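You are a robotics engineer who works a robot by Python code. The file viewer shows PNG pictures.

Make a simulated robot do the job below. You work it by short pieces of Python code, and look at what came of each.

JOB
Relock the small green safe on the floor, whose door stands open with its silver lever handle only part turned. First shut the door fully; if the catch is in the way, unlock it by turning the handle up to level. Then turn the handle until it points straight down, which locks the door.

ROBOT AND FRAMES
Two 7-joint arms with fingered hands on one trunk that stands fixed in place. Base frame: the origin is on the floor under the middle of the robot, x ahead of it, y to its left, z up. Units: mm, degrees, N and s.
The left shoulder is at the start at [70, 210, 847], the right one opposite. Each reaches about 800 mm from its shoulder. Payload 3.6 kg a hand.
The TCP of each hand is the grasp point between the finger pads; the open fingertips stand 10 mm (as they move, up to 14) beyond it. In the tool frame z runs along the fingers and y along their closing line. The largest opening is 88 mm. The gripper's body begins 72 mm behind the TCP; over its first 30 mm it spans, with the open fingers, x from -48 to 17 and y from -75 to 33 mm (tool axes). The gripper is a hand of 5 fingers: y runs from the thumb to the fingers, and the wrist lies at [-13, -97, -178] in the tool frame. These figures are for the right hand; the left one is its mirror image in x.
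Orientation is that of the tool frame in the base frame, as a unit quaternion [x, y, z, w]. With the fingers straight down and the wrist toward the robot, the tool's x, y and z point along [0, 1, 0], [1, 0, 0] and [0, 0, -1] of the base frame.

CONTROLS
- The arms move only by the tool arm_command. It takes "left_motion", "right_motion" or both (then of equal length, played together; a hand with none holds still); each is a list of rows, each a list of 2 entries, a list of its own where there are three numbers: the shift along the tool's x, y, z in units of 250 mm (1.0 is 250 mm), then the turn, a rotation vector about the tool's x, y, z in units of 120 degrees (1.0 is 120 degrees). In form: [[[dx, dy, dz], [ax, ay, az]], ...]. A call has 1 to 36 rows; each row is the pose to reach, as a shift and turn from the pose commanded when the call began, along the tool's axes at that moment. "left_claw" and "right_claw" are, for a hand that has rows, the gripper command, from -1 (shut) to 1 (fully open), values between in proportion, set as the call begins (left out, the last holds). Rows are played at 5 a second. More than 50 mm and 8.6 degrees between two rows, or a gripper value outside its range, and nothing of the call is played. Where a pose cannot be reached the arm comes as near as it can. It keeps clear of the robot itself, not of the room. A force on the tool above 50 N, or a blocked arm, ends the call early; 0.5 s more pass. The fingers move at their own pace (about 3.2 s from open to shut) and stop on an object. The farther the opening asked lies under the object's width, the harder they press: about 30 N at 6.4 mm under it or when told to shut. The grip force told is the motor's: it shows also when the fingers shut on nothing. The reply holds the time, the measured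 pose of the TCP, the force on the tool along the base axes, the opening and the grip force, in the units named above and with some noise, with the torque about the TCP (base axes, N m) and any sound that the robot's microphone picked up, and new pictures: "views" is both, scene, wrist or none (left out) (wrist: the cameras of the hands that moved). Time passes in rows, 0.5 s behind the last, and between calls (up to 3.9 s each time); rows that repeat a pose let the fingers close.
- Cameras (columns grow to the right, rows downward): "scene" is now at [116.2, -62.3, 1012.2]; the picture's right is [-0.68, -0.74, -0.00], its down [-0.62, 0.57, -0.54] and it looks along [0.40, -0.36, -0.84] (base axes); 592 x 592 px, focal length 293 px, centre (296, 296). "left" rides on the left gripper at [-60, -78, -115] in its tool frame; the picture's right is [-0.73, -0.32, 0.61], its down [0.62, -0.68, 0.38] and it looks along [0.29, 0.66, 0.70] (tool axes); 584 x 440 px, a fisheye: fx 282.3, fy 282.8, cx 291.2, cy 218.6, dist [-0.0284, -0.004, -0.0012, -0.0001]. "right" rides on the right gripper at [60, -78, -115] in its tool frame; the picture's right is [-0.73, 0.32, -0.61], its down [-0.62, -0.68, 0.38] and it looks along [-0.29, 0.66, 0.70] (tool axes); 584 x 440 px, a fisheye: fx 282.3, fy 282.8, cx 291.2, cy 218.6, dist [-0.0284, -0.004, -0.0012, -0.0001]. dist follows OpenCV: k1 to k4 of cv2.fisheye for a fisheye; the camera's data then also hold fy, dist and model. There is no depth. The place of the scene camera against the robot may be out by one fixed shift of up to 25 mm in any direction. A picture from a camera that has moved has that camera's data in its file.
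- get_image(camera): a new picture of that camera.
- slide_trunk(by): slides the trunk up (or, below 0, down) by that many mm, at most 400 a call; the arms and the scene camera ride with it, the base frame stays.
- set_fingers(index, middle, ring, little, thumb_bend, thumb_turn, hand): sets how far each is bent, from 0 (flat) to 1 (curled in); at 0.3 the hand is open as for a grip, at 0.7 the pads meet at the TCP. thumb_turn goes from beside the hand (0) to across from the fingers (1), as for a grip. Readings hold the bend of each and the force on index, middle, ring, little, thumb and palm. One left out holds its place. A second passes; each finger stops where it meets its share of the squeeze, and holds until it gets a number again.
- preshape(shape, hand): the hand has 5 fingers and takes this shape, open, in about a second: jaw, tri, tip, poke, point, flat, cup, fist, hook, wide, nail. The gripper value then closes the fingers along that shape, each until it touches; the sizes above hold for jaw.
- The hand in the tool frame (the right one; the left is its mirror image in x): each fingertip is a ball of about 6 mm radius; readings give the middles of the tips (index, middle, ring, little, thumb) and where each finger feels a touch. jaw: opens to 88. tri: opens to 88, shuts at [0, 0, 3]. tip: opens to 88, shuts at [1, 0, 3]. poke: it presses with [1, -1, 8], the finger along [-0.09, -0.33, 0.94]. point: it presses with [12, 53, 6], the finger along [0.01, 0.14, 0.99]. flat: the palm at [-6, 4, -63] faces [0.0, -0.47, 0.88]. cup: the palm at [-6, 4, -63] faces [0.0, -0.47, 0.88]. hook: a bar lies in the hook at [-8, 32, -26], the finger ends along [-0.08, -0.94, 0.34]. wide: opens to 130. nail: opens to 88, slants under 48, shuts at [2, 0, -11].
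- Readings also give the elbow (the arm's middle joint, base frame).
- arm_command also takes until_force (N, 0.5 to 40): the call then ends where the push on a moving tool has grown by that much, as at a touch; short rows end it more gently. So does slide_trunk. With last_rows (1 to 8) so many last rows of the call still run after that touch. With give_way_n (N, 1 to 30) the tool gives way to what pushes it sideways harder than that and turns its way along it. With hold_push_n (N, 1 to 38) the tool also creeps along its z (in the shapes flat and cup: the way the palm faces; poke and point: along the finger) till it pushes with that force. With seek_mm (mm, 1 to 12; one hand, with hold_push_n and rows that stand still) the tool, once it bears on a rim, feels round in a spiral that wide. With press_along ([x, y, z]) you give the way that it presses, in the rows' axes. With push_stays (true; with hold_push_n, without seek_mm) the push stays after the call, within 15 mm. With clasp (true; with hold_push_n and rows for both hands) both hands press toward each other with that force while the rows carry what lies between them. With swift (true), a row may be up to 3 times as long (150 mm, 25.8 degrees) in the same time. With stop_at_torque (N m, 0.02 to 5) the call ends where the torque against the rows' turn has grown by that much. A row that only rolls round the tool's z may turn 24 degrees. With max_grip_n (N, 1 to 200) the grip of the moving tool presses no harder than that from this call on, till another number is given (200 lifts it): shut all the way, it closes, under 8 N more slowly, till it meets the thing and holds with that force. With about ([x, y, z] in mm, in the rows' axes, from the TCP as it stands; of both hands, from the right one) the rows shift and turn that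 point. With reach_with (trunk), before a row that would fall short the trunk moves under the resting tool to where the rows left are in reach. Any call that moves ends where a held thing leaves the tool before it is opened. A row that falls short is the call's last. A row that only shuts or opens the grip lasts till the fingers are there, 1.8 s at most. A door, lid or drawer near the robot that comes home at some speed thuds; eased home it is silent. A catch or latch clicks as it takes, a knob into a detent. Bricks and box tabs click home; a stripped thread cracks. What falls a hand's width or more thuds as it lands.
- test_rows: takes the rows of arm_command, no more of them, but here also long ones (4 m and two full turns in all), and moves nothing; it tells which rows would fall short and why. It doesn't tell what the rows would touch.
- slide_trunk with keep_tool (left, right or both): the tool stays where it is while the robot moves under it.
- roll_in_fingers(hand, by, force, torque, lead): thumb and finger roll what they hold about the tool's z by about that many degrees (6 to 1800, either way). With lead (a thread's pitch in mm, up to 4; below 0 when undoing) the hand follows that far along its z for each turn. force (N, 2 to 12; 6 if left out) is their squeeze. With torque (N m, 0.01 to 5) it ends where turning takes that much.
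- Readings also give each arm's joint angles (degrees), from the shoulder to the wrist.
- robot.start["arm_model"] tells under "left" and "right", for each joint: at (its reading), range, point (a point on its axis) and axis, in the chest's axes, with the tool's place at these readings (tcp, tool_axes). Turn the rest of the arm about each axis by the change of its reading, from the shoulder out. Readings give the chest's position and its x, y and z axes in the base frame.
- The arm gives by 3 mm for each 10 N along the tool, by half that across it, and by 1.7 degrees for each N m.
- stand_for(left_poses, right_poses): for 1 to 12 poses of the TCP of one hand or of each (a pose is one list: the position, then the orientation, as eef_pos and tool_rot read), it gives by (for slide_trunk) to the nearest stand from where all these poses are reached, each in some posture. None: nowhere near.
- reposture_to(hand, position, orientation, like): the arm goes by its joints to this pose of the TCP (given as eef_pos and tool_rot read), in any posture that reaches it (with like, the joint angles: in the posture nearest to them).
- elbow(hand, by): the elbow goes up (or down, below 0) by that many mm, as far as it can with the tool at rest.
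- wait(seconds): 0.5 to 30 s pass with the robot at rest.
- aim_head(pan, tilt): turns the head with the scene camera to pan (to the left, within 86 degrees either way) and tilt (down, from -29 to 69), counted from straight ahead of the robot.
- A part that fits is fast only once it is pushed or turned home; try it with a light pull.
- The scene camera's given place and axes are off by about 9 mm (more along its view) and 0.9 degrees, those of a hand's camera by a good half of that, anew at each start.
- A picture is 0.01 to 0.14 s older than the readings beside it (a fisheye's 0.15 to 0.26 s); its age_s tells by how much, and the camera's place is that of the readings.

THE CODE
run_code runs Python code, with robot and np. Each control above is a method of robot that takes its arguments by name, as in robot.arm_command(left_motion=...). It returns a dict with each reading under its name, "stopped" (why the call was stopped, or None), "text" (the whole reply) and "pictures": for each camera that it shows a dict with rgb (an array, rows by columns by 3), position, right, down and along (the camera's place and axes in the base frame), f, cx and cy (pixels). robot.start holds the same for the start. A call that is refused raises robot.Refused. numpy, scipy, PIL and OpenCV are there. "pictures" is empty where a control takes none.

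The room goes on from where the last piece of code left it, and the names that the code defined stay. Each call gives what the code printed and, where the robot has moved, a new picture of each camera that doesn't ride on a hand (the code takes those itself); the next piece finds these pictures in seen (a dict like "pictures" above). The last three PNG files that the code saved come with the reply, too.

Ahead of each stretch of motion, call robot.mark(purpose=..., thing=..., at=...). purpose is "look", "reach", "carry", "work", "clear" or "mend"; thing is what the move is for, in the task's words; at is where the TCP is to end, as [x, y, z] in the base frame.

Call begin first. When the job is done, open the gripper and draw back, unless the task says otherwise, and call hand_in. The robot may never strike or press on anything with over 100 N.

Request:
begin()

```text
The code runs in /workdir/runs/start0.
time_s: 0.0
left_eef_pos: [279.6, -47.6, 437.6]
left_tool_rot: [0.707, 0.707, 0.0, 0.0]
left_wrist_force: [0.0, -0.4, -0.3]
left_torque: [0.0, -0.01, 0.02]
left_finger_gap: 87.7
left_finger_force: 0.0
left_shape: jaw
left_bend: [0.3, 0.3, 0.3, 0.3, 0.3, 0.97]
left_finger forces: [0.1, 0.1, 0.0, 0.1, 0.1, 0.0]
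left_fingertips: [[-4.9, 49.2, 2.4], [9.7, 49.7, 3.8], [22.7, 49.6, -0.1], [35.6, 47.9, -16.3], [0.3, -50.4, 0.7]]
left_joint angles: [-19.6, -3.0, -52.0, 118.7, -43.2, -80.4, 42.5]
left_elbow: [-17.4, 171.3, 556.0]
right_eef_pos: [272.9, -305.1, 392.0]
right_tool_rot: [0.707, 0.707, 0.001, -0.001]
right_wrist_force: [-0.3, 0.5, -0.5]
right_torque: [0.01, -0.02, 0.02]
right_finger_gap: 87.6
right_finger_force: 0.1
right_shape: jaw
right_bend: [0.3, 0.3, 0.3, 0.3, 0.3, 0.97]
right_finger forces: [0.0, 0.0, 0.1, 0.0, 0.0, 0.0]
right_fingertips: [[5.0, 47.9, 2.8], [-9.0, 49.8, 3.4], [-24.1, 50.5, 0.2], [-35.5, 48.5, -16.0], [0.6, -50.3, 0.9]]
right_joint angles: [-48.0, 40.3, 2.8, 127.9, 9.0, -42.1, 33.3]
right_elbow: [-84.4, -408.9, 668.8]
trunk travel left (down, up): [-383.0, 557.0]
chest position: [0.7, -1.7, 846.7]
chest axes: [[1.0, 0.0, -0.0001], [0.0, 1.0, 0.0014], [0.0001, -0.0014, 1.0]]
head pan, tilt: [-42.7, 57.4]
at 0 s; pictures: scene
```

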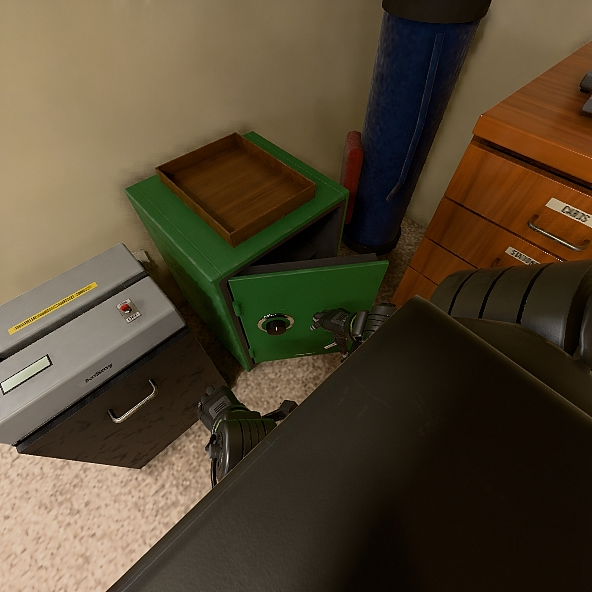

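```python
from PIL import Image
import json
print(robot.start.keys())
print(robot.start['arm_model'])
P={}
for c in ['scene','left','right']:
    r=robot.get_image(camera=c)
    p=r['pictures'][c]
    P[c]=p
    print(c,{k:v for k,v in p.items() if k!='rgb'})
    im=Image.fromarray(p['rgb'])
    if c=='scene':
        im.crop((110,110,430,400)).resize((1280,1160),Image.LANCZOS).save('scene0.png')
    else:
        im.resize((1168,880),Image.LANCZOS).save(c+'0.png')
```

```text
dict_keys(['stopped', 'text', 'time_s', 'left_eef_pos', 'left_tool_rot', 'left_wrist_force', 'left_torque', 'left_finger_gap', 'left_finger_force', 'left_shape', 'left_bend', 'left_finger forces', 'left_fingertips', 'left_joint angles', 'left_elbow', 'right_eef_pos', 'right_tool_rot', 'right_wrist_force', 'right_torque', 'right_finger_gap', 'right_finger_force', 'right_shape', 'right_bend', 'right_finger forces', 'right_fingertips', 'right_joint angles', 'right_elbow', 'trunk travel left (down, up)', 'chest position', 'chest axes', 'head pan, tilt', 'pictures', 'arm_model'])
{'left': {'at': [-19.56, -2.96, -52.02, 118.66, -43.22, -80.37, 42.5], 'range': [[-66.0, 170.0], [-23.0, 147.0], [-147.0, 147.0], [2.0, 144.0], [-164.0, 164.0], [-81.0, 81.0], [-172.0, 172.0]], 'point': [[69.9, 143.5, 0.0], [69.9, 211.4, -0.1], [39.2, 206.6, -86.7], [-15.3, 172.3, -293.7], [47.9, 97.9, -291.6], [182.8, -33.9, -231.2], [215.9, -34.0, -275.1]], 'axis': [[0.0, -1.0, 0.0014], [0.9423, -0.0005, -0.3347], [0.3342, 0.0529, 0.941], [-0.7322, -0.6141, 0.2946], [-0.6811, 0.6656, -0.3052], [-0.5395, -0.7379, -0.4055], [-0.602, 0.0013, 0.7985]], 'slides': [False, False, False, False, False, False, False], 'tcp': [279.7, -46.8, -408.9], 'tool_axes': [[0.0, 1.0, -0.0017], [1.0, 0.0, 0.0002], [0.0002, -0.0017, -1.0]]}, 'right':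 {'at': [-48.0, 40.27, 2.76, 127.94, 8.99, -42.12, 33.25], 'range': [[-66.0, 170.0], [-23.0, 147.0], [-147.0, 147.0], [2.0, 144.0], [-164.0, 164.0], [-81.0, 81.0], [-172.0, 172.0]], 'point': [[69.9, -141.2, 0.3], [69.9, -209.1, 0.4], [17.7, -268.7, -46.5], [-83.9, -408.8, -176.9], [-1.2, -390.0, -225.3], [175.8, -317.1, -275.9], [208.9, -317.1, -319.9]], 'axis': [[0.0, -1.0, 0.0014], [-0.6692, 0.001, 0.7431], [-0.567, -0.6471, -0.5097], [0.4475, -0.7615, 0.469], [0.894, 0.3681, -0.2555], [0.4386, -0.8354, 0.3312], [0.6017, -0.0007, -0.7987]], 'slides': [False, False, False, False, False, False, False], 'tcp': [272.7, -304.7, -453.8], 'tool_axes': [[-0.0008, 1.0, -0.0014], [1.0, 0.0008, -0.0001], [-0.0001, -0.0014, -1.0]]}}
scene {'position': array([ 116.2,  -62.3, 1012.2]), 'right': array([-0.6776, -0.7355, -0.0009]), 'down': array([-0.6194,  0.5713, -0.5384]), 'along': array([ 0.3965, -0.3642, -0.8427]), 'f': 292.6, 'cx': 296.0, 'cy': 296.0, 'age_s': 0.092}
left {'position': array([ 202.1, -108.2,  552.2]), 'right': array([-0.3226, -0.7248, -0.6089]), 'down': array([-0.6818,  0.6241, -0.3817]), 'along': array([ 0.6566,  0.292 , -0.6954]), 'f': 282.3, 'cx': 291.2, 'cy': 218.6, 'fy': 282.8, 'dist': array([-0.0284, -0.004 , -0.0012, -0.0001]), 'model': 'fisheye', 'age_s': 0.183}
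right {'position': array([ 194.4, -247.1,  506.1]), 'right': array([ 0.3238, -0.7267,  0.6059]), 'down': array([-0.6801, -0.6239, -0.3849]), 'along': array([ 0.6577, -0.2875, -0.6963]), 'f': 282.3, 'cx': 291.2, 'cy': 218.6, 'fy': 282.8, 'dist': array([-0.0284, -0.004 , -0.0012, -0.0001]), 'model': 'fisheye', 'age_s': 0.221}
at 0 s; pictures: scene0.png, left0.png, right0.png
```

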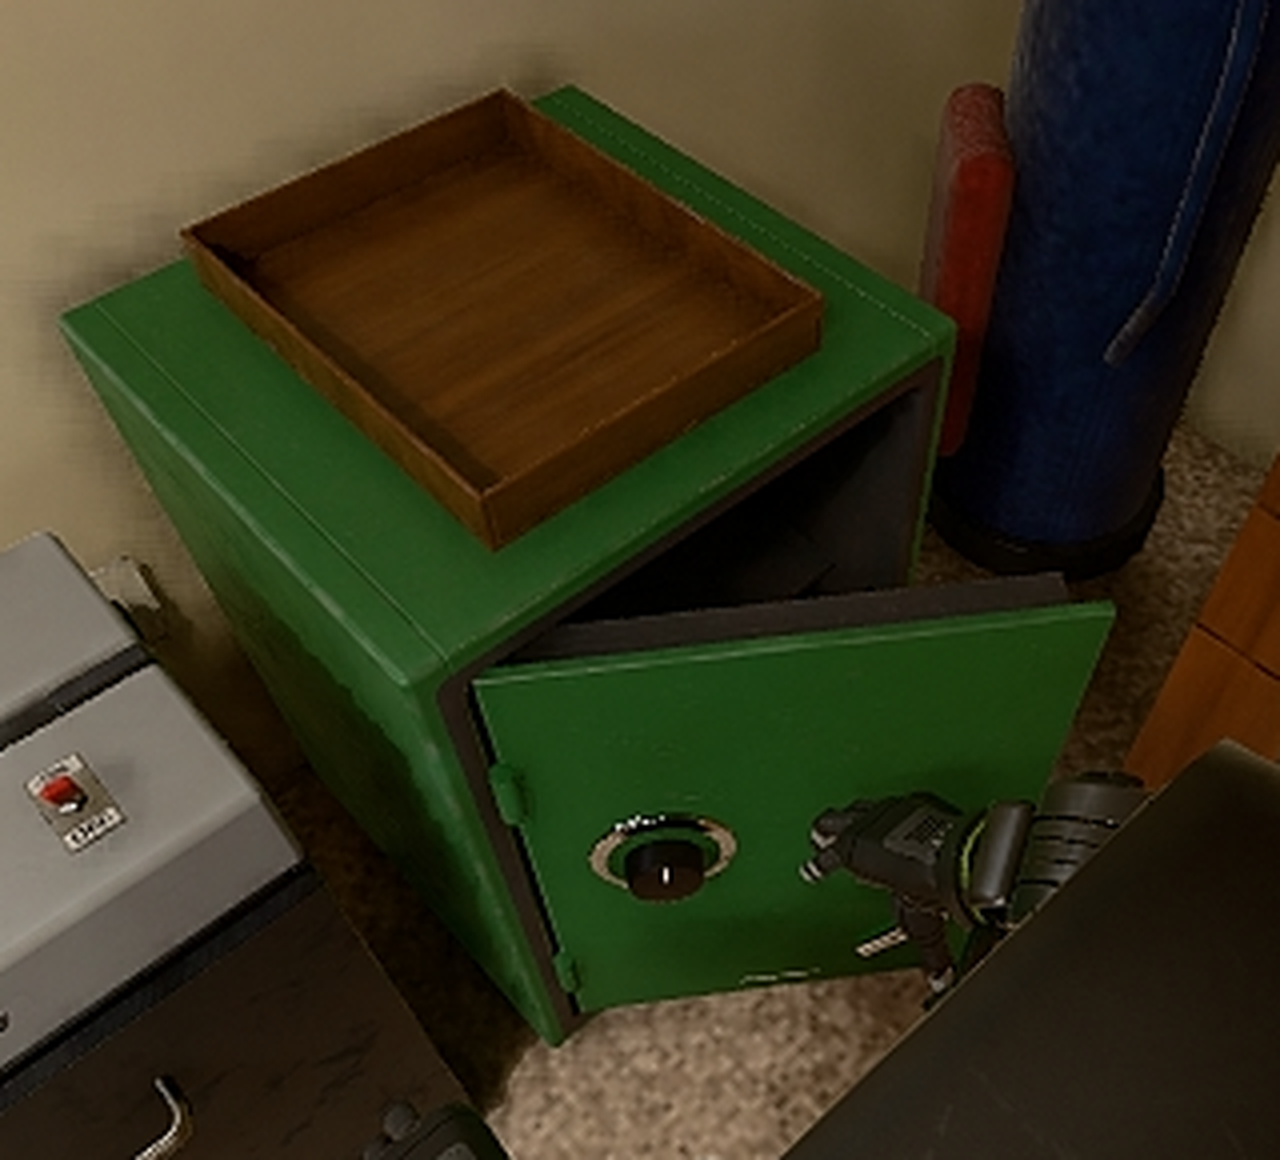

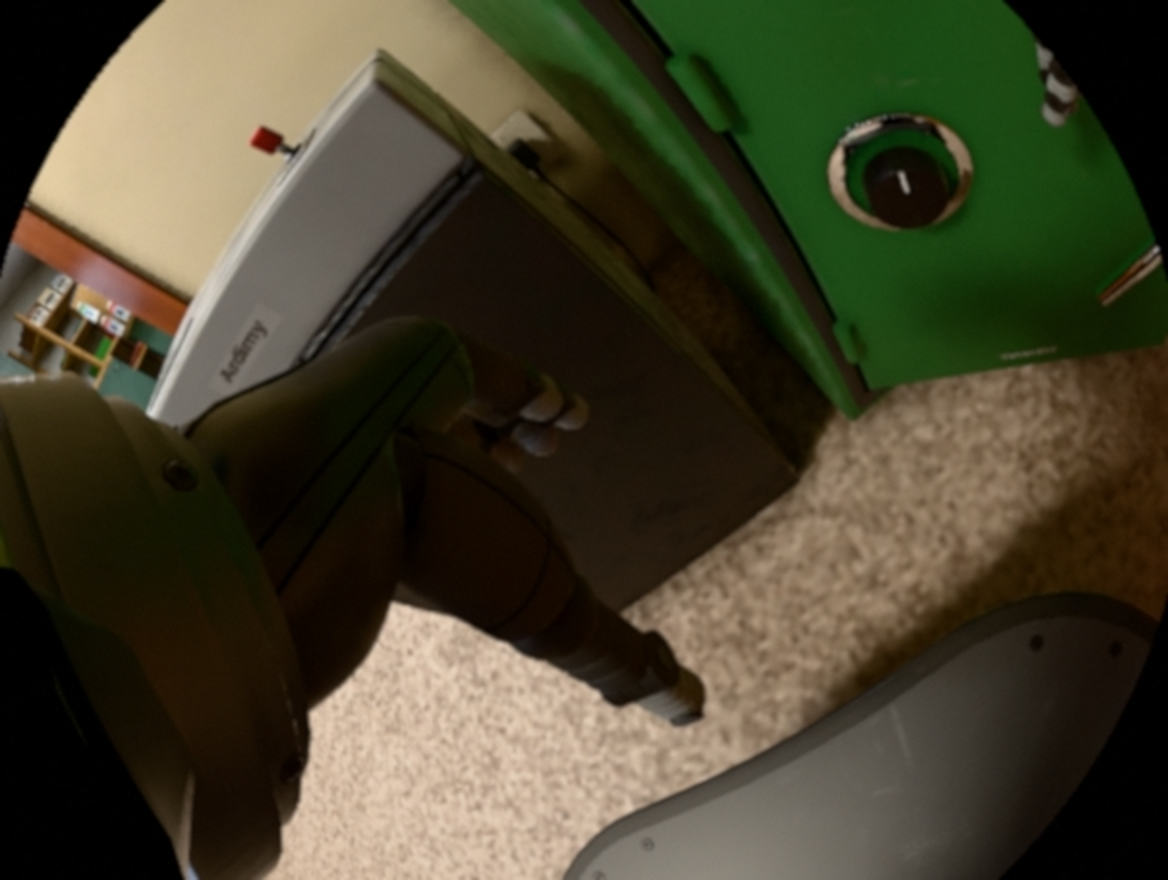

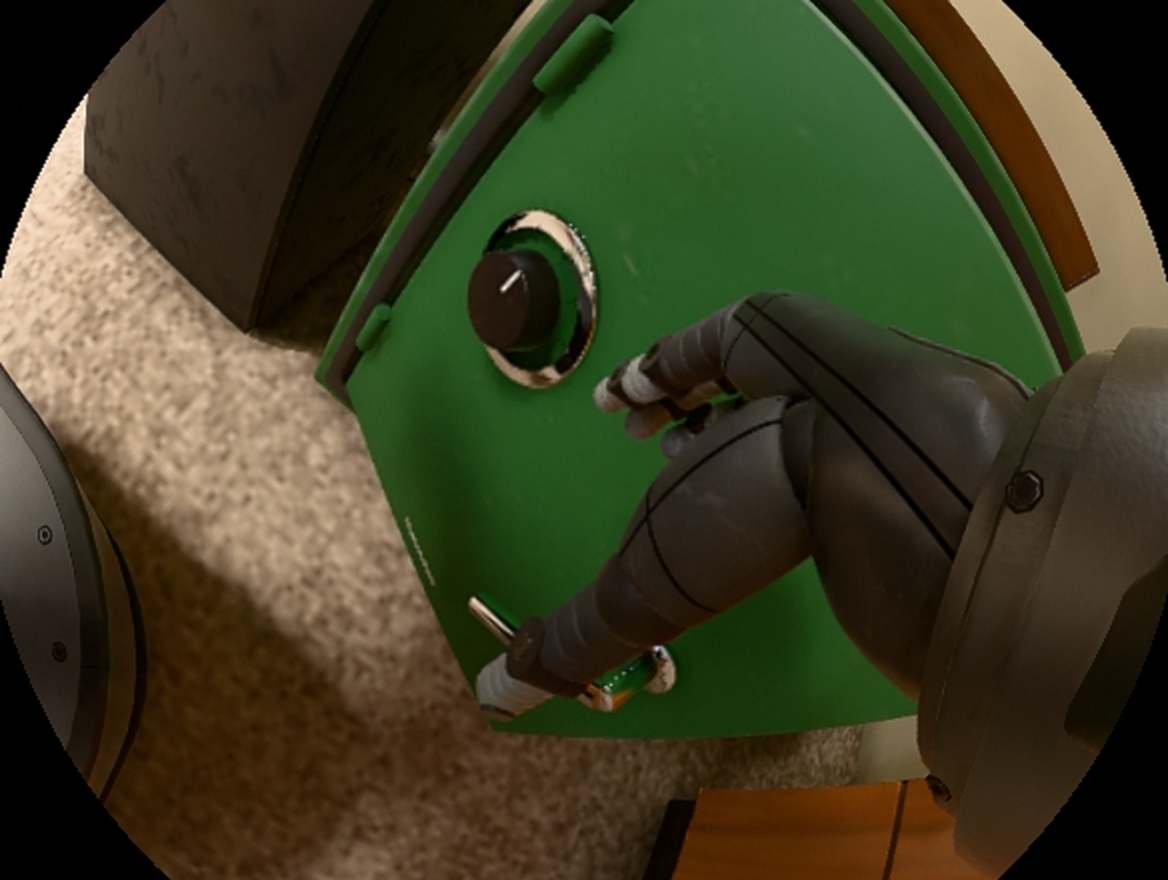

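```python
import cv2
from scipy.spatial.transform import Rotation as R, Slerp
np.set_printoptions(precision=1,suppress=True)
def ray(p,u,v):
    if p.get('model')=='fisheye':
        K=np.array([[p['f'],0,p['cx']],[0,p['fy'],p['cy']],[0,0,1.]])
        xd=(u-p['cx'])/p['f']; yd=(v-p['cy'])/p['fy']; td=np.hypot(xd,yd)
        k=p['dist']; t=td
        for _ in range(30):
            t=td/(1+k[0]*t**2+k[1]*t**4+k[2]*t**6+k[3]*t**8)
        d=np.array([np.sin(t)*xd/td,np.sin(t)*yd/td,np.cos(t)])
    else:
        d=np.array([(u-p['cx'])/p['f'],(v-p['cy'])/p['f'],1.])
    w=d[0]*np.array(p['right'])+d[1]*np.array(p['down'])+d[2]*np.array(p['along'])
    return np.array(p['position'],float),w/np.linalg.norm(w)
def proj(p,X):
    d=np.array(X,float)-p['position']
    x,y,z=d@p['right'],d@p['down'],d@p['along']
    if p.get('model')=='fisheye':
        r=np.hypot(x,y); t=np.arctan2(r,z);k=p['dist']
        td=t*(1+k[0]*t**2+k[1]*t**4+k[2]*t**6+k[3]*t**8)
        return np.array([p['cx']+p['f']*td*x/r,p['cy']+p['fy']*td*y/r])
    return np.array([p['cx']+p['f']*x/z,p['cy']+p['f']*y/z])
def tri(obs):
    A=np.zeros((3,3));b=np.zeros(3);rs=[]
    for p,u,v in obs:
        o,d=ray(p,u,v);M=np.eye(3)-np.outer(d,d);A+=M;b+=M@o;rs.append((o,M))
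    X=np.linalg.solve(A,b)
    return X,np.array([np.linalg.norm(M@(X-o)) for o,M in rs])
def onz(p,u,v,z):
    o,d=ray(p,u,v);return o+d*(z-o[2])/d[2]
def S(x,y): return (P['scene'],110+x/4-.5,110+y/4-.5)
def L(x,y): return (P['left'],x/2-.5,y/2-.5)
def Rr(x,y): return (P['right'],x/2-.5,y/2-.5)
for n,o in dict(dial=[S(666,875),L(905,182),Rr(511,281)],tip=[S(860,949),L(1102,300),Rr(473,601)],
  hingeT=[S(508,793),L(700,92),Rr(573,55)],hingeB=[S(566,970),L(848,342),Rr(373,328)],
  doorBL=[S(582,1011),L(870,388),Rr(347,386)],bodyBL=[S(556,1047),L(853,420),Rr(316,377)]).items():
    print(n,*tri(o))
def crop(p,box,s,name):
    im=Image.fromarray(p['rgb']).crop(box); im=im.resize((im.width*s,im.height*s),Image.BICUBIC)
    a=np.array(im).astype(float)/255
    Image.fromarray((a**0.7*255).astype(np.uint8)).save(name)
crop(P['right'],(220,270,360,390),8,'a.png')
crop(P['left'],(500,80,584,190),8,'b.png')
crop(P['scene'],(290,240,410,370),8,'c.png')
```

```text
dial [ 397.9 -249.3  335.5] [1.4 3.  2.7]
tip [ 310.6 -348.5  212.4] [4.1 2.7 4.7]
hingeT [ 467.4 -193.   415.1] [1.8 3.  2.1]
hingeB [ 462.5 -192.   159. ] [2.2 1.2 3.2]
doorBL [ 466.4 -195.6   62.8] [5.4 0.8 5.2]
bodyBL [ 466.7 -163.9   35.9] [6.2 0.2 6.1]
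at 0 s; pictures: a.png, b.png, c.png
```

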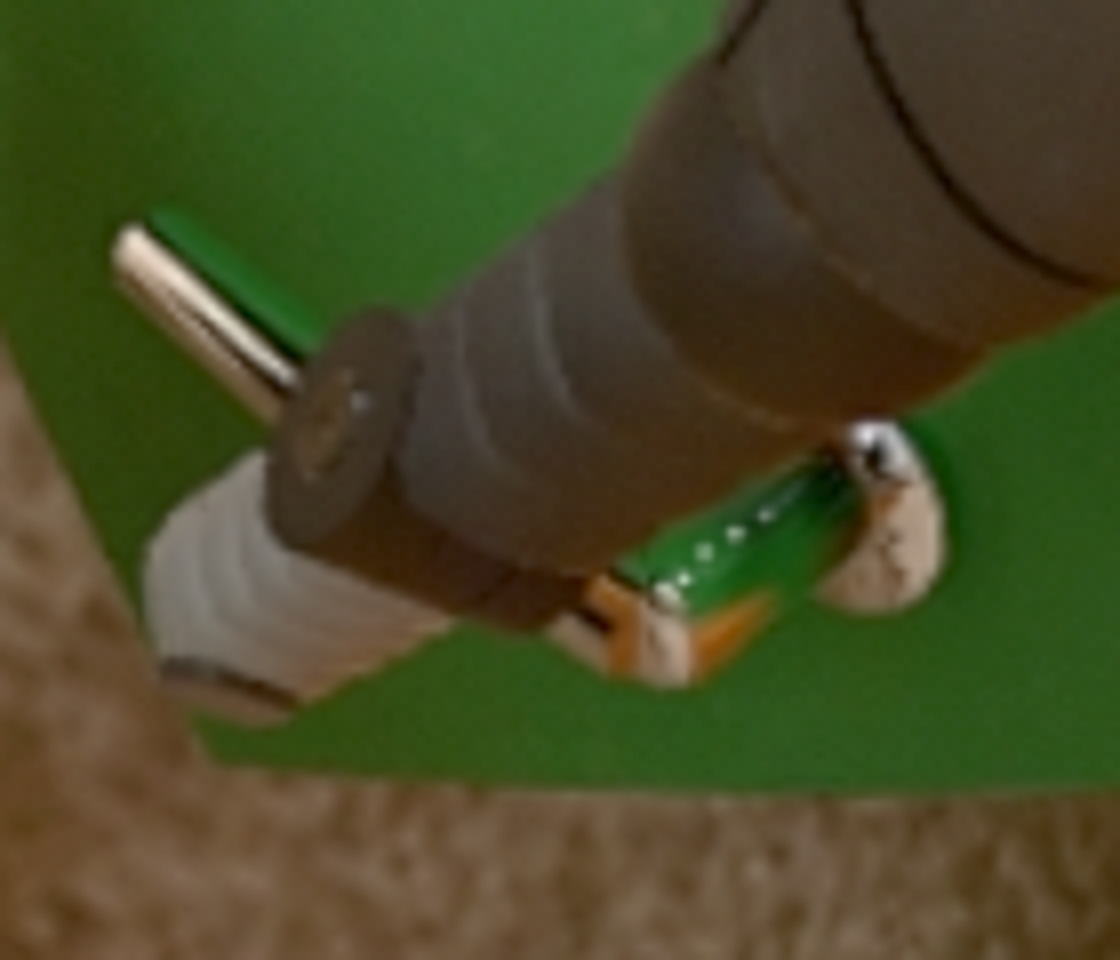

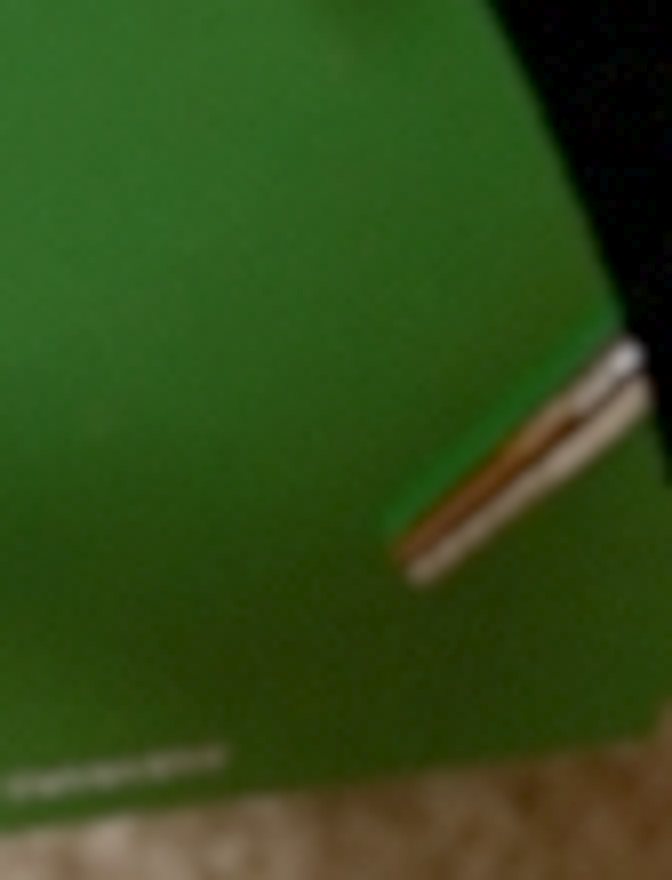

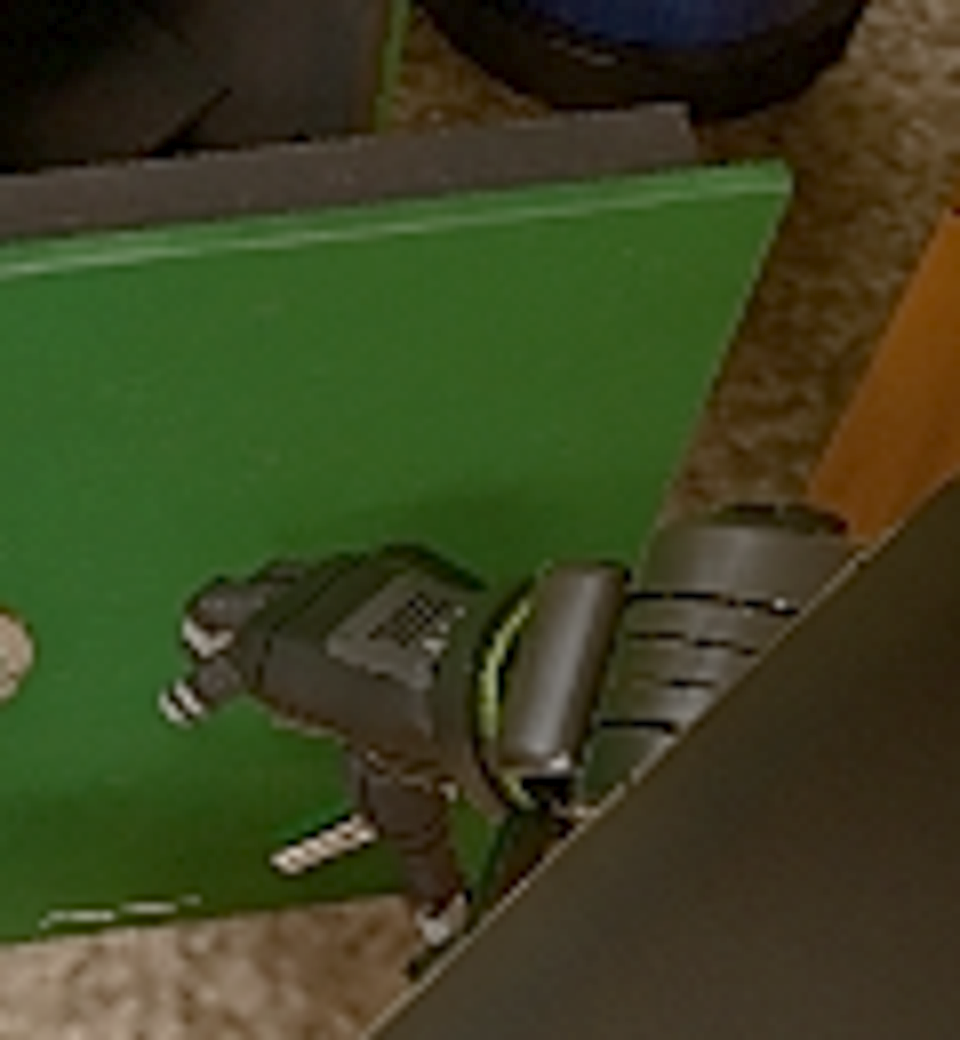

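```python
for z in [480,495,510,525,540]:
    print(z,[onz(*S(*q),z)[:2] for q in [(474,685),(1113,614),(405,685),(955,328),(62,320),(570,86)]])
print(onz(*Rr(494,731),60), onz(*Rr(347,386),60))
crop(P['scene'],(200,240,290,380),8,'a.png')
crop(P['scene'],(310,170,410,290),8,'b.png')
```

```text
480 [array([ 499.3, -208.1]), array([ 288.9, -510.8]), array([ 525.4, -179.7]), array([ 522.5, -634.6]), array([ 954.6, -179.5]), array([ 953.3, -630.8])]
495 [array([ 488.5, -203.9]), array([ 284.1, -498.2]), array([ 513.9, -176.4]), array([ 511.1, -618.5]), array([ 930.9, -176.2]), array([ 929.7, -614.8])]
510 [array([ 477.7, -199.8]), array([ 279.2, -485.5]), array([ 502.4, -173.1]), array([ 499.6, -602.3]), array([ 907.3, -172.9]), array([ 906.1, -598.8])]
525 [array([ 466.9, -195.7]), array([ 274.3, -472.9]), array([ 490.8, -169.8]), array([ 488.2, -586.2]), array([ 883.7, -169.6]), array([ 882.5, -582.8])]
540 [array([ 456.1, -191.6]), array([ 269.5, -460.3]), array([ 479.3, -166.5]), array([ 476.7, -570.1]), array([ 860. , -166.3]), array([ 858.9, -566.7])]
[ 283.3 -473.2   60. ] [ 472.3 -198.8   60. ]
at 0 s; pictures: a.png, b.png
```

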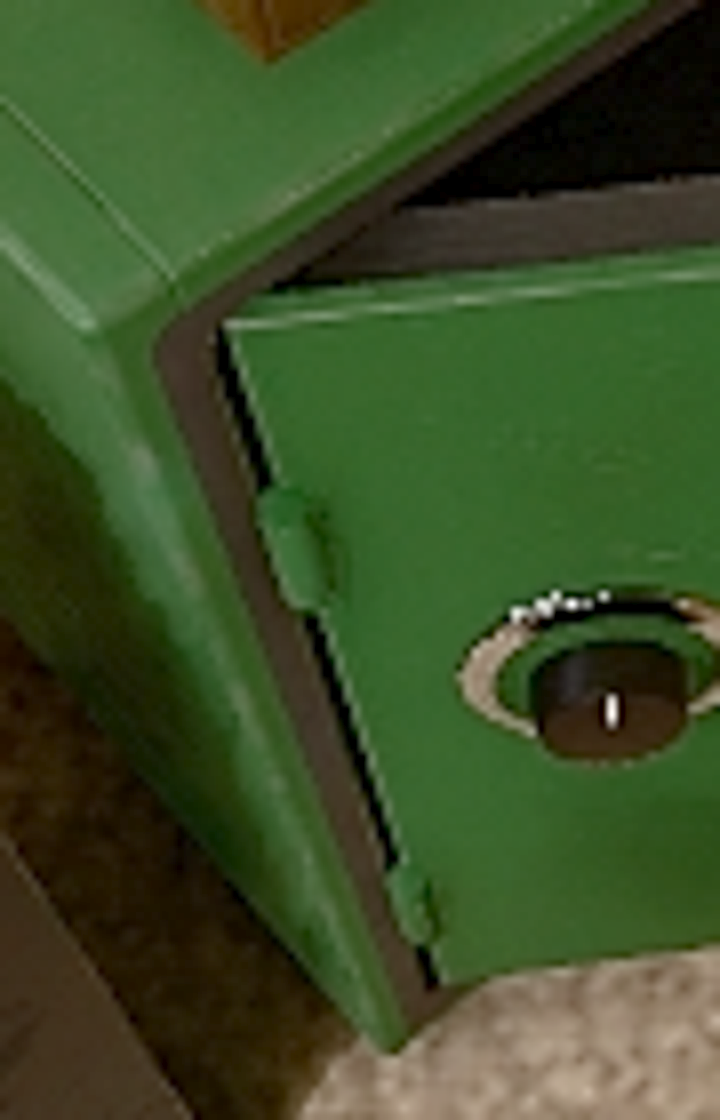

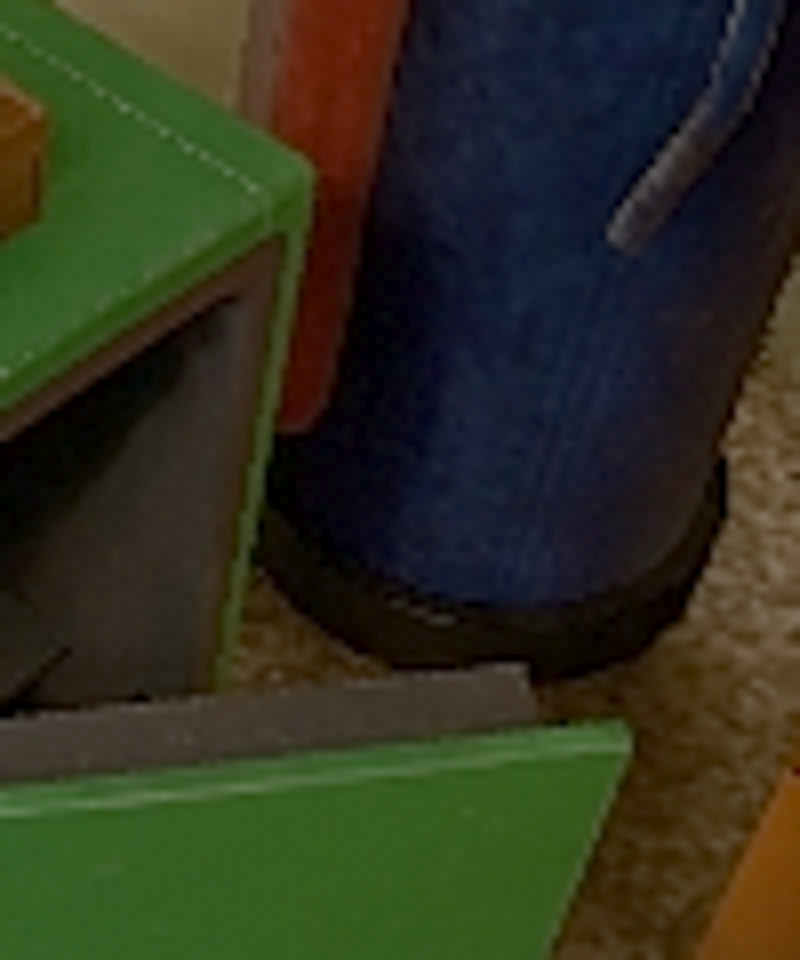

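```python
H=np.array([471.,-198.,0]); a0=np.radians(34.5)
def dframe(a): return np.array([-np.sin(a),-np.cos(a),0]),np.array([-np.cos(a),np.sin(a),0])
u0,n0=dframe(a0)
def ondoor(p,u,v,off=0,a=None):
    uu,nn=dframe(a0 if a is None else a)
    o,d=ray(p,u,v); t=((H+nn*off-o)@nn)/(d@nn); X=o+t*d
    return np.array([(X-H)@uu,off,X[2]]),X
def todoor(X,a=None):
    uu,nn=dframe(a0 if a is None else a); return np.array([(X-H)@uu,(X-H)@nn,X[2]])
def A(x,y): return (P['right'],220+x/8-.5,270+y/8-.5)
print('tip',todoor(np.array([310.6,-348.5,212.4])),'dial',todoor(np.array([397.9,-249.3,335.5])))
for q in [(860,520),(945,530),(880,612),(880,420)]: print('rose',ondoor(*A(*q),3))
for off in [40,50,55,60,70]:
    print(off,'hub',ondoor(*A(625,625),off)[0],'tip',ondoor(*A(125,245),off)[0],ondoor(*A(290,400),off)[0], ondoor(*S(860,949),off)[0],ondoor(*S(903,932),off)[0], ondoor(*L(1102,300),off)[0],ondoor(*L(1158,252),off)[0])
for q in [(494,731),(700,738),(900,717),(820,5),(1000,250),(1060,365)]: print('edge',ondoor(*Rr(*q))[0])
# surroundings
print('cab',[onz(P['scene'],*q) for q in [(391,300,0),(473,131,720),(473,131,650)]])
print(tri([(P['scene'],187,327),L(478,163)]), onz(*Rr(249,331),0), onz(*L(797,478),0))
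print('cab r',onz(*Rr(672,800),0),onz(*Rr(700,788),60))
print('base',[onz(*Rr(*q),z) for q in [(145,620),(120,550),(100,800)] for z in (100,200)])
print('base',[onz(*L(*q),z) for q in [(1060,595),(600,830),(850,700)] for z in (100,200)])
```

```text
tip [214.9  46.9 212.4] dial [ 83.7  31.2 335.5]
rose (array([285.5,   3. , 287.5]), array([ 306.8, -431.6,  287.5]))
rose (array([288.7,   3. , 301.4]), array([ 305. , -434.2,  301.4]))
rose (array([300. ,   3. , 283.1]), array([ 298.6, -443.6,  283.1]))
rose (array([271.5,   3. , 299.1]), array([ 314.7, -420.1,  299.1]))
40 hub [279.7  40.  280.7] tip [212.9  40.  206.3] [241.3  40.  231.3] [222.   40.  189.3] [252.5  40.  210.9] [218.6  40.  197.7] [265.6  40.  243.4]
50 hub [274.6  50.  294.7] tip [211.9  50.  225. ] [238.5  50.  248.4] [218.   50.  214.3] [247.5  50.  235.2] [212.6  50.  212.9] [257.6  50.  256.7]
55 hub [272.   55.  301.8] tip [211.5  55.  234.4] [237.1  55.  257. ] [216.   55.  226.8] [245.1  55.  247.4] [209.6  55.  220.6] [253.5  55.  263.3]
60 hub [269.4  60.  308.8] tip [211.   60.  243.7] [235.8  60.  265.6] [213.9  60.  239.3] [242.6  60.  259.6] [206.6  60.  228.2] [249.5  60.  270. ]
70 hub [264.2  70.  322.9] tip [210.   70.  262.4] [233.   70.  282.7] [209.9  70.  264.3] [237.6  70.  283.9] [200.5  70.  243.4] [241.4  70.  283.3]
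edge [332.3   0.   62.6]
edge [333.7   0.  293.3]
edge [334.3   0.  410.7]
edge [ 66.7   0.  519.5]
edge [180.    0.  516.5]
edge [222.2   0.  518. ]
cab [array([ 316.2, -770.8,    0. ]), array([ 298.1, -674.9,  720. ]), array([ 341.6, -821.6,  650. ])]
(array([473.1, -81.3, 462.2]), array([0.9, 0.9])) [481.1 -72.9   0. ] [474.3 -80.5   0. ]
cab r [ 308.5 -767.4   -0. ] [ 321.1 -744.5   60. ]
base [array([ 196.3, -189.3,  100. ]), array([ 195.8, -203.6,  200. ]), array([ 222. , -146.5,  100. ]), array([ 215.2, -171.2,  200. ]), array([  60.8, -220.5,  100. ]), array([  93.7, -227.1,  200. ])]
base [array([ 197.6, -206.5,  100. ]), array([ 198.6, -184.8,  200. ]), array([231. , 237.3, 100. ]), array([224.6, 160.9, 200. ]), array([236.6, -25.9, 100. ]), array([229. , -44.1, 200. ])]
at 0 s; pictures: none, as the robot has not moved
```

```python
from scipy.optimize import least_squares
Z=np.array([0,0,1.])
PU,PZ,OFF=283.,288.,45.
def grip(a,th,r=66,back=0,tilt=0):
    uu,nn=dframe(np.radians(a)); t=np.radians(th)
    l=-uu*np.cos(t)-Z*np.sin(t)
    piv=H+uu*PU+Z*PZ+nn*OFF
    z=-nn; x=-l; y=np.cross(z,x)
    Rm=R.from_matrix(np.c_[x,y,z])*R.from_euler('y',tilt,degrees=True)
    return piv+l*r-Rm.apply([0,0,back]),Rm
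M=robot.start['arm_model']['right']
def fk(q,chest):
    Rt=np.eye(3);tt=np.zeros(3);pts=[]
    for i in range(7):
        ax=np.array(M['axis'][i]);pt=np.array(M['point'][i])
        pts.append(Rt@pt+tt+chest)
        Ri=R.from_rotvec(ax/np.linalg.norm(ax)*np.radians(q[i]-M['at'][i])).as_matrix()
        tt=tt+Rt@(pt-Ri@pt);Rt=Rt@Ri
    return Rt@np.array(M['tcp'])+tt+chest,R.from_matrix(Rt@np.array(M['tool_axes']).T),np.array(pts)
lo,hi=np.array(M['range']).T
def ik(p,Rm,q0,chest):
    def f(q):
        pp,rr,_=fk(q,chest)
        return np.r_[pp-p,(rr*Rm.inv()).as_rotvec()*300,0.01*(q-q0),0.3*((q-(lo+hi)/2)/((hi-lo)/2))**4]
    s=least_squares(f,np.clip(q0,lo+.1,hi-.1),bounds=(lo,hi));return s.x,np.linalg.norm(s.fun[:6])
def interp(a,b,n):
    sl=Slerp([0,1],R.concatenate([a[1],b[1]]))
    return [(a[0]+(b[0]-a[0])*s,sl(s)) for s in np.linspace(0,1,n+1)[1:]]
cur=(np.array(robot.start['right_eef_pos']),R.from_quat(robot.start['right_tool_rot']))
pre=grip(34.5,46,back=60)
print(pre[0],np.degrees((cur[1].inv()*pre[1]).as_rotvec()))
path=interp(cur,pre,6)+[grip(34.5,46),grip(34.5,23),grip(34.5,0),grip(17,0),grip(0,0),grip(0,30),grip(0,60),grip(0,90),grip(0,90,back=80)]
for dz in [-100,-150,-200]:
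    ch=np.array([0.7,-1.7,846.7+dz]); q=np.array(M['at']); print(dz)
    for i,(p,Rm) in enumerate(path):
        q,e=ik(p,Rm,q,ch); pts=fk(q,ch)[2]
        print(i,p,q.round(0),round(e,1),'elb',pts[3].round(0),'wr',pts[5].round(0))
print(robot.stand_for(right_poses=[list(p)+list(r.as_quat()) for p,r in path[5:]]))
```

```text
[ 250.1 -334.   240.5] [-78.9  92.9 121.1]
-100
0 [ 269.1 -309.9  366.8] [-59.  24.  18. 138.  15. -33.  41.] 0.0 elb [-155. -342.  583.] wr [ 129. -325.  513.]
1 [ 265.3 -314.7  341.5] [-57.   5.  18. 128.  17. -13.  45.] 0.0 elb [-170. -246.  558.] wr [  94. -309.  450.]
2 [ 261.5 -319.5  316.3] [-52.  -9.  18. 117.  24.   4.  51.] 0.0 elb [-153. -174.  539.] wr [  78. -275.  391.]
3 [ 257.7 -324.3  291. ] [-46. -18.  19. 106.  36.  17.  56.] 0.0 elb [-121. -126.  521.] wr [  84. -233.  342.]
4 [ 253.9 -329.2  265.8] [-39. -22.  19.  98.  54.  28.  60.] 0.0 elb [ -89. -104.  506.] wr [ 110. -194.  311.]
5 [ 250.1 -334.   240.5] [-33. -22.  16.  92.  75.  39.  64.] 0.0 elb [ -62. -101.  491.] wr [ 148. -169.  299.]
6 [ 299.6 -368.   240.5] [-26. -16.  16.  89.  87.  41.  55.] 0.0 elb [ -33. -136.  467.] wr [ 197. -203.  299.]
7 [ 308.  -355.7  262.2] [-32. -10.   9. 103. 115.  37.  52.] 0.0 elb [ -68. -163.  476.] wr [ 189. -214.  347.]
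8 [ 311.  -351.3  288. ] [-39.   0.   5. 113. 139.  34.  58.] 0.0 elb [-100. -214.  491.] wr [ 172. -240.  385.]
9 [ 364.5 -392.4  288. ] [-36.  28.  -0. 107. 156.  28.  61.] 0.0 elb [ -64. -357.  512.] wr [ 198. -328.  385.]
10 [ 426. -415.  288.] [-25.  51. -14.  95. 161.  14.  71.] 0.0 elb [  14. -445.  555.] wr [ 248. -402.  385.]
11 [ 426.  -423.8  255. ] [-19.  39. -16.  86. 132.  28.  64.] 0.0 elb [  16. -397.  507.] wr [ 248. -365.  333.]
12 [ 426.  -448.   230.8] [-10.  34. -26.  67. 102.  44.  70.] 0.0 elb [  51. -371.  485.] wr [ 248. -358.  268.]
13 [ 426. -481.  222.] [  6.  26. -37.  31.  82.  62.  76.] 0.0 elb [ 122. -332.  469.] wr [ 248. -384.  209.]
14 [ 346. -481.  222.] [-10.  31. -32.  46.  83.  67.  74.] 0.0 elb [  50. -355.  476.] wr [ 168. -384.  209.]
-150
0 [ 269.1 -309.9  366.8] [-53.   9.  30. 144.  37. -46.  14.] 14.6 elb [-155. -272.  496.] wr [ 131. -335.  500.]
1 [ 265.3 -314.7  341.5] [-55.  -7.  28. 138.  42. -27.  17.] 0.0 elb [-166. -185.  501.] wr [  94. -309.  450.]
2 [ 261.5 -319.5  316.3] [-55. -14.  22. 128.  50.  -6.  24.] 0.0 elb [-160. -147.  503.] wr [  78. -275.  390.]
3 [ 257.7 -324.3  291. ] [-52. -18.  17. 119.  59.  13.  33.] 0.0 elb [-142. -123.  492.] wr [  84. -233.  342.]
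4 [ 253.9 -329.2  265.8] [-46. -20.  12. 111.  73.  29.  41.] 0.0 elb [-119. -114.  475.] wr [ 110. -194.  311.]
5 [ 250.1 -334.   240.5] [-40. -19.   8. 106.  88.  44.  51.] 0.0 elb [ -93. -113.  455.] wr [ 148. -169.  299.]
6 [ 299.6 -368.   240.5] [-31. -12.   9. 103. 100.  47.  43.] 0.0 elb [ -62. -152.  425.] wr [ 197. -203.  299.]
7 [ 308.  -355.7  262.2] [-36.  -7.   5. 115. 124.  45.  44.] 0.0 elb [ -87. -179.  434.] wr [ 189. -214.  347.]
8 [ 311.  -351.3  288. ] [-42.   2.   5. 125. 145.  41.  52.] 0.0 elb [-113. -224.  450.] wr [ 172. -240.  385.]
9 [ 364.5 -392.4  288. ] [-40.  32.   3. 118. 164.  35.  56.] 0.0 elb [ -75. -373.  480.] wr [ 198. -328.  385.]
10 [ 426. -415.  288.] [-30.  60. -11. 106. 164.  20.  76.] 0.0 elb [  16. -475.  548.] wr [ 248. -402.  385.]
11 [ 426.  -423.8  255. ] [-22.  50. -19.  99. 142.  37.  63.] 0.0 elb [  17. -439.  497.] wr [ 248. -365.  333.]
12 [ 426.  -448.   230.8] [-15.  42. -26.  83. 116.  48.  59.] 0.0 elb [  34. -407.  462.] wr [ 248. -358.  268.]
13 [ 426. -481.  222.] [ -6.  37. -33.  60.  94.  61.  59.] 0.0 elb [  70. -383.  442.] wr [ 248. -384.  209.]
14 [ 346. -481.  222.] [-19.  39. -29.  69.  92.  66.  61.] 0.0 elb [  13. -395.  457.] wr [ 168. -384.  209.]
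-200
0 [ 269.1 -309.9  366.8] [-49.  10.  40. 144.  51. -54.   9.] 48.8 elb [-139. -285.  434.] wr [ 138. -368.  478.]
1 [ 265.3 -314.7  341.5] [-49. -16.  38. 144.  53. -41.   5.] 16.8 elb [-140. -141.  433.] wr [  93. -319.  433.]
2 [ 261.5 -319.5  316.3] [-55. -23.  28. 139.  52. -18.  20.] 0.0 elb [-149. -104.  459.] wr [  78. -275.  390.]
3 [ 257.7 -324.3  291. ] [-55. -23.  18. 130.  90.   7.   0.] 0.0 elb [-148. -100.  461.] wr [  84. -233.  342.]
4 [ 253.9 -329.2  265.8] [-51. -19.   8. 123.  86.  30.  26.] 0.0 elb [-139. -115.  443.] wr [ 110. -194.  311.]
5 [ 250.1 -334.   240.5] [-45. -19.   4. 118.  96.  47.  41.] 0.0 elb [-113. -116.  419.] wr [ 148. -169.  299.]
6 [ 299.6 -368.   240.5] [-35. -11.   6. 115. 107.  52.  32.] 0.0 elb [ -79. -157.  383.] wr [ 197. -203.  299.]
7 [ 308.  -355.7  262.2] [-39.  -6.   4. 126. 130.  51.  35.] 0.0 elb [ -98. -182.  391.] wr [ 189. -214.  347.]
8 [ 311.  -351.3  288. ] [-44.   2.   6. 135. 151.  49.  45.] 0.0 elb [-120. -224.  405.] wr [ 172. -240.  385.]
9 [ 364.5 -392.4  288. ] [-45.  45.   3. 128. 164.  44.  68.] 0.0 elb [ -62. -429.  475.] wr [ 198. -328.  385.]
10 [ 426. -415.  288.] [-40.  71.  -4. 115. 164.  25.  86.] 0.0 elb [  28. -501.  551.] wr [ 248. -402.  385.]
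11 [ 426.  -423.8  255. ] [-26.  60. -19. 110. 150.  44.  64.] 0.0 elb [  26. -472.  490.] wr [ 248. -365.  333.]
12 [ 426.  -448.   230.8] [-19.  51. -26.  96. 127.  54.  53.] 0.0 elb [  30. -440.  445.] wr [ 248. -358.  268.]
13 [ 426. -481.  222.] [-12.  45. -31.  77. 104.  63.  49.] 0.0 elb [  49. -419.  421.] wr [ 248. -384.  209.]
14 [ 346. -481.  222.] [-27.  47. -26.  85. 100.  69.  53.] 0.0 elb [  -4. -428.  442.] wr [ 168. -384.  209.]
{'stopped': None, 'text': 'by: None', 'by': None, 'pictures': {}}
at 0 s; pictures: scene
```

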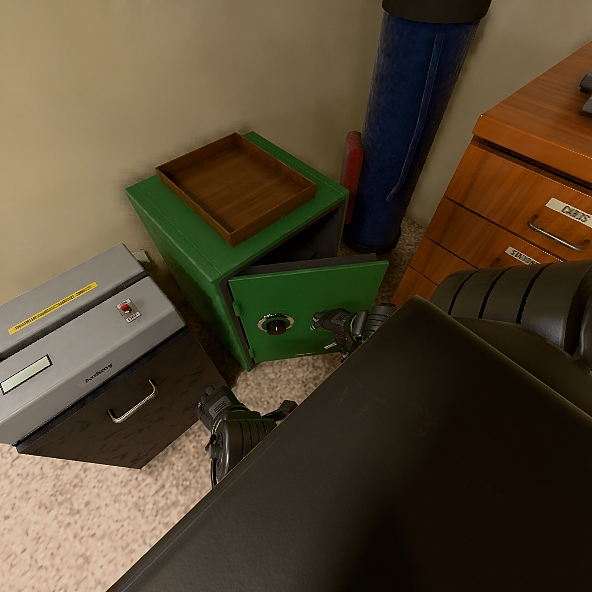

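```python
def pl(g): return [float(v) for v in list(g[0])+list(g[1].as_quat())]
keys=[(34.5,46,60),(34.5,46,0),(34.5,0,0),(17,23,0),(17,0,0),(0,0,0),(0,45,0),(0,90,0),(0,90,60)]
for tilt in [0,20,40,-20,-40]:
    print(tilt,grip(34.5,46,tilt=tilt)[1].apply([0,0,100]),[robot.stand_for(right_poses=[pl(grip(a,t,back=b,tilt=tilt))])['by'] for a,t,b in keys])
def rows(c,poses):
    return [[(c[1].inv().apply(p-c[0])/250).tolist(),(np.degrees((c[1].inv()*r).as_rotvec())/120).tolist()] for p,r in poses]
print(robot.test_rows(right_motion=rows(cur,interp(cur,(pre[0]+Z*130,pre[1]),8)))['text'])
```

```text
0 [ 82.4 -56.6  -0. ] [None, 0.0, 0.0, -100.0, -100.0, -100.0, -200.0, -300.0, -200.0]
20 [ 64.  -72.8  24.6] [None, None, 0.0, -100.0, -100.0, -100.0, -200.0, -300.0, -300.0]
40 [ 37.8 -80.2  46.2] [None, None, -100.0, -200.0, -100.0, -100.0, -300.0, -300.0, -300.0]
-20 [ 90.9 -33.6 -24.6] [-100.0, -100.0, 0.0, -100.0, -100.0, -100.0, -100.0, -200.0, -200.0]
-40 [ 88.4  -6.6 -46.2] [0.0, 0.0, -100.0, -100.0, -100.0, -200.0, -100.0, -200.0, -100.0]
every row is in reach
right fingertips at the last pose, as now bent (base frame): [[230.0, -367.0, 341.0], [236.0, -361.0, 330.0], [239.0, -351.0, 320.0], [231.0, -333.0, 312.0], [271.0, -305.0, 406.0]]
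at 0 s; pictures: scene
```

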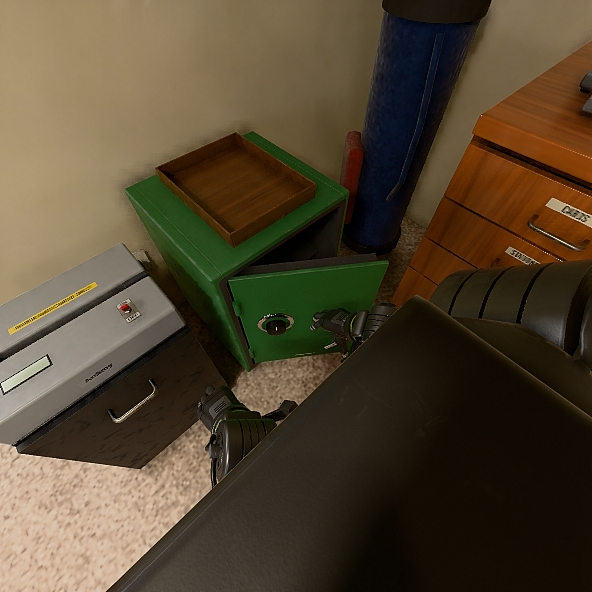

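```python
for tilt in [-12,-18,-24]:
    print(tilt,robot.stand_for(right_poses=[pl(grip(a,t,back=b,tilt=tilt)) for a,t,b in keys])['by'])
    for dz in [120,160]:
        g=lambda a,t,b=0:grip(a,t,back=b,tilt=tilt)
        ps=[g(34.5,46,55),g(34.5,46),g(34.5,23),g(30,0),g(17,0),g(0,0),g(0,30),g(0,60),g(0,92),g(0,90,70)]
        ps=[(p+Z*dz,r) for p,r in ps]
        print('  ',dz,robot.test_rows(right_motion=rows(cur,interp(cur,ps[0],6)+ps[1:]))['text'].split('right fingertips')[0])
```

```text
-12 -200.0
   120 right hand would fall short: row 4, 5, 6, 7, 8 (row 4: the arm would meet the robot's body; short by 3.0 mm and 11.0 degrees; another posture of the arm reaches the last pose; with reach_with the robot looks for a place from which the rows are in reach)

   160 right hand would fall short: row 5, 6, 7, 8 (row 5: the arm would meet the robot's body; short by 8.0 mm and 27.0 degrees; another posture of the arm reaches the last pose; with reach_with the robot looks for a place from which the rows are in reach)

-18 -200.0
   120 right hand would fall short: row 5, 6, 7, 8, 9 (row 5: the arm would meet the robot's body; short by 5.0 mm and 15.0 degrees; another posture of the arm reaches the last pose; with reach_with the robot looks for a place from which the rows are in reach)

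   160 right hand would fall short: row 5, 6, 7, 8 (row 5: the arm would meet the robot's body; short by 1.0 mm and 4.0 degrees; another posture of the arm reaches the last pose; with reach_with the robot looks for a place from which the rows are in reach)

-24 -200.0
   120 right hand would fall short: row 6, 7, 8 (row 6: the arm would meet the robot's body; short by 6.0 mm and 18.0 degrees; another posture of the arm reaches the last pose; with reach_with the robot looks for a place from which the rows are in reach)

   160 right hand would fall short: row 6, 7 (row 6: the arm would meet the robot's body; short by 4.0 mm and 11.0 degrees; another posture of the arm reaches the last pose; with reach_with the robot looks for a place from which the rows are in reach)
at 0 s; pictures: scene
```

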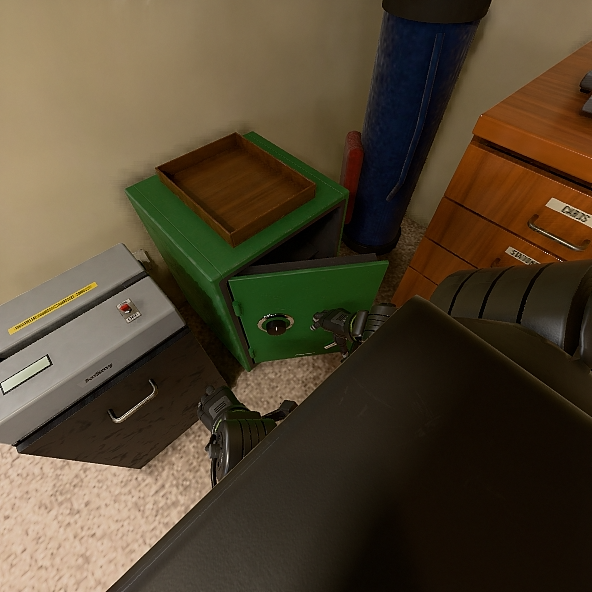

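```python
def grip(a,th,r=66,back=0,tilt=-20,lean=10):
    uu,nn=dframe(np.radians(a)); t=np.radians(th)
    l=-uu*np.cos(t)-Z*np.sin(t)
    piv=H+uu*PU+Z*PZ+nn*OFF
    z=-nn; x=-l; y=np.cross(z,x)
    Rm=R.from_matrix(np.c_[x,y,z])*R.from_euler('x',lean,degrees=True)*R.from_euler('y',tilt,degrees=True)
    return piv+l*r-Rm.apply([0,0,back]),Rm
for tilt,lean in [(-15,10),(-20,8),(-20,12),(-25,5),(-25,10),(-30,0)]:
    print(tilt,lean,grip(34.5,46,tilt=tilt,lean=lean)[1].apply([0,0,100]),robot.stand_for(right_poses=[pl(grip(a,t,back=b,tilt=tilt,lean=lean)) for a,t,b in keys])['by'])
    for dz in [140,180]:
        g=lambda a,t,b=0:grip(a,t,back=b,tilt=tilt,lean=lean)
        ps=[g(34.5,46,45),g(34.5,46,-5),g(34.5,23),g(30,0),g(17,0),g(0,0),g(0,30),g(0,60),g(0,95),g(0,90,70)]
        ps=[(p+Z*dz,r) for p,r in ps]
        print('  ',dz,robot.test_rows(right_motion=rows(cur,interp(cur,ps[0],6)+ps[1:]))['text'].split('right fingertips')[0][:150])
```

```text
-15 10 [ 95.4 -29.1  -7. ] -200.0
   140 right hand would fall short: row 9, 10, 11, 12, 13, 14, 15 (row 9: joint 6, 7 at its end (1 is at the shoulder); short by 6.0 mm and 66.0 degrees; ano
   180 right hand would fall short: row 5, 6, 7, 8, 9 (row 5: the arm would meet the robot's body; short by 9.0 mm and 22.0 degrees; another posture of the a
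-20 8 [ 95.5 -25.4 -15.5] -200.0
   140 right hand would fall short: row 5, 6, 7, 8 (row 5: the arm would meet the robot's body; short by 3.0 mm and 9.0 degrees; another posture of the arm r
   180 right hand would fall short: row 6, 7, 8 (row 6: the arm would meet the robot's body; short by 10.0 mm and 24.0 degrees; another posture of the arm re
-20 12 [ 97.2 -20.9 -11. ] -200.0
   140 right hand would fall short: row 5, 6, 7, 8, 9 (row 5: the arm would meet the robot's body; short by 7.0 mm and 20.0 degrees; another posture of the a
   180 right hand would fall short: row 6, 7, 8 (row 6: the arm would meet the robot's body; short by 12.0 mm and 27.0 degrees; another posture of the arm re
-25 5 [ 94.3 -22.3 -24.9] -200.0
   140 right hand would fall short: row 6, 7 (row 6: the arm would meet the robot's body; short by 4.0 mm and 11.0 degrees; another posture of the arm reache
   180 right hand would fall short: row 6 (row 6: the arm would meet the robot's body; short by 2.0 mm and 4.0 degrees; another posture of the arm reaches th
-25 10 [ 96.6 -17.  -19.5] -200.0
   140 right hand would fall short: row 6, 7, 8 (row 6: the arm would meet the robot's body; short by 5.0 mm and 14.0 degrees; another posture of the arm rea
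   180 right hand would fall short: row 6 (row 6: the arm would meet the robot's body; short by 3.0 mm and 6.0 degrees; another posture of the arm reaches th
-30 0 [ 91.  -20.4 -36. ] -200.0
   140 every row is in reach

   180 every row is in reach
at 0 s; pictures: scene
```

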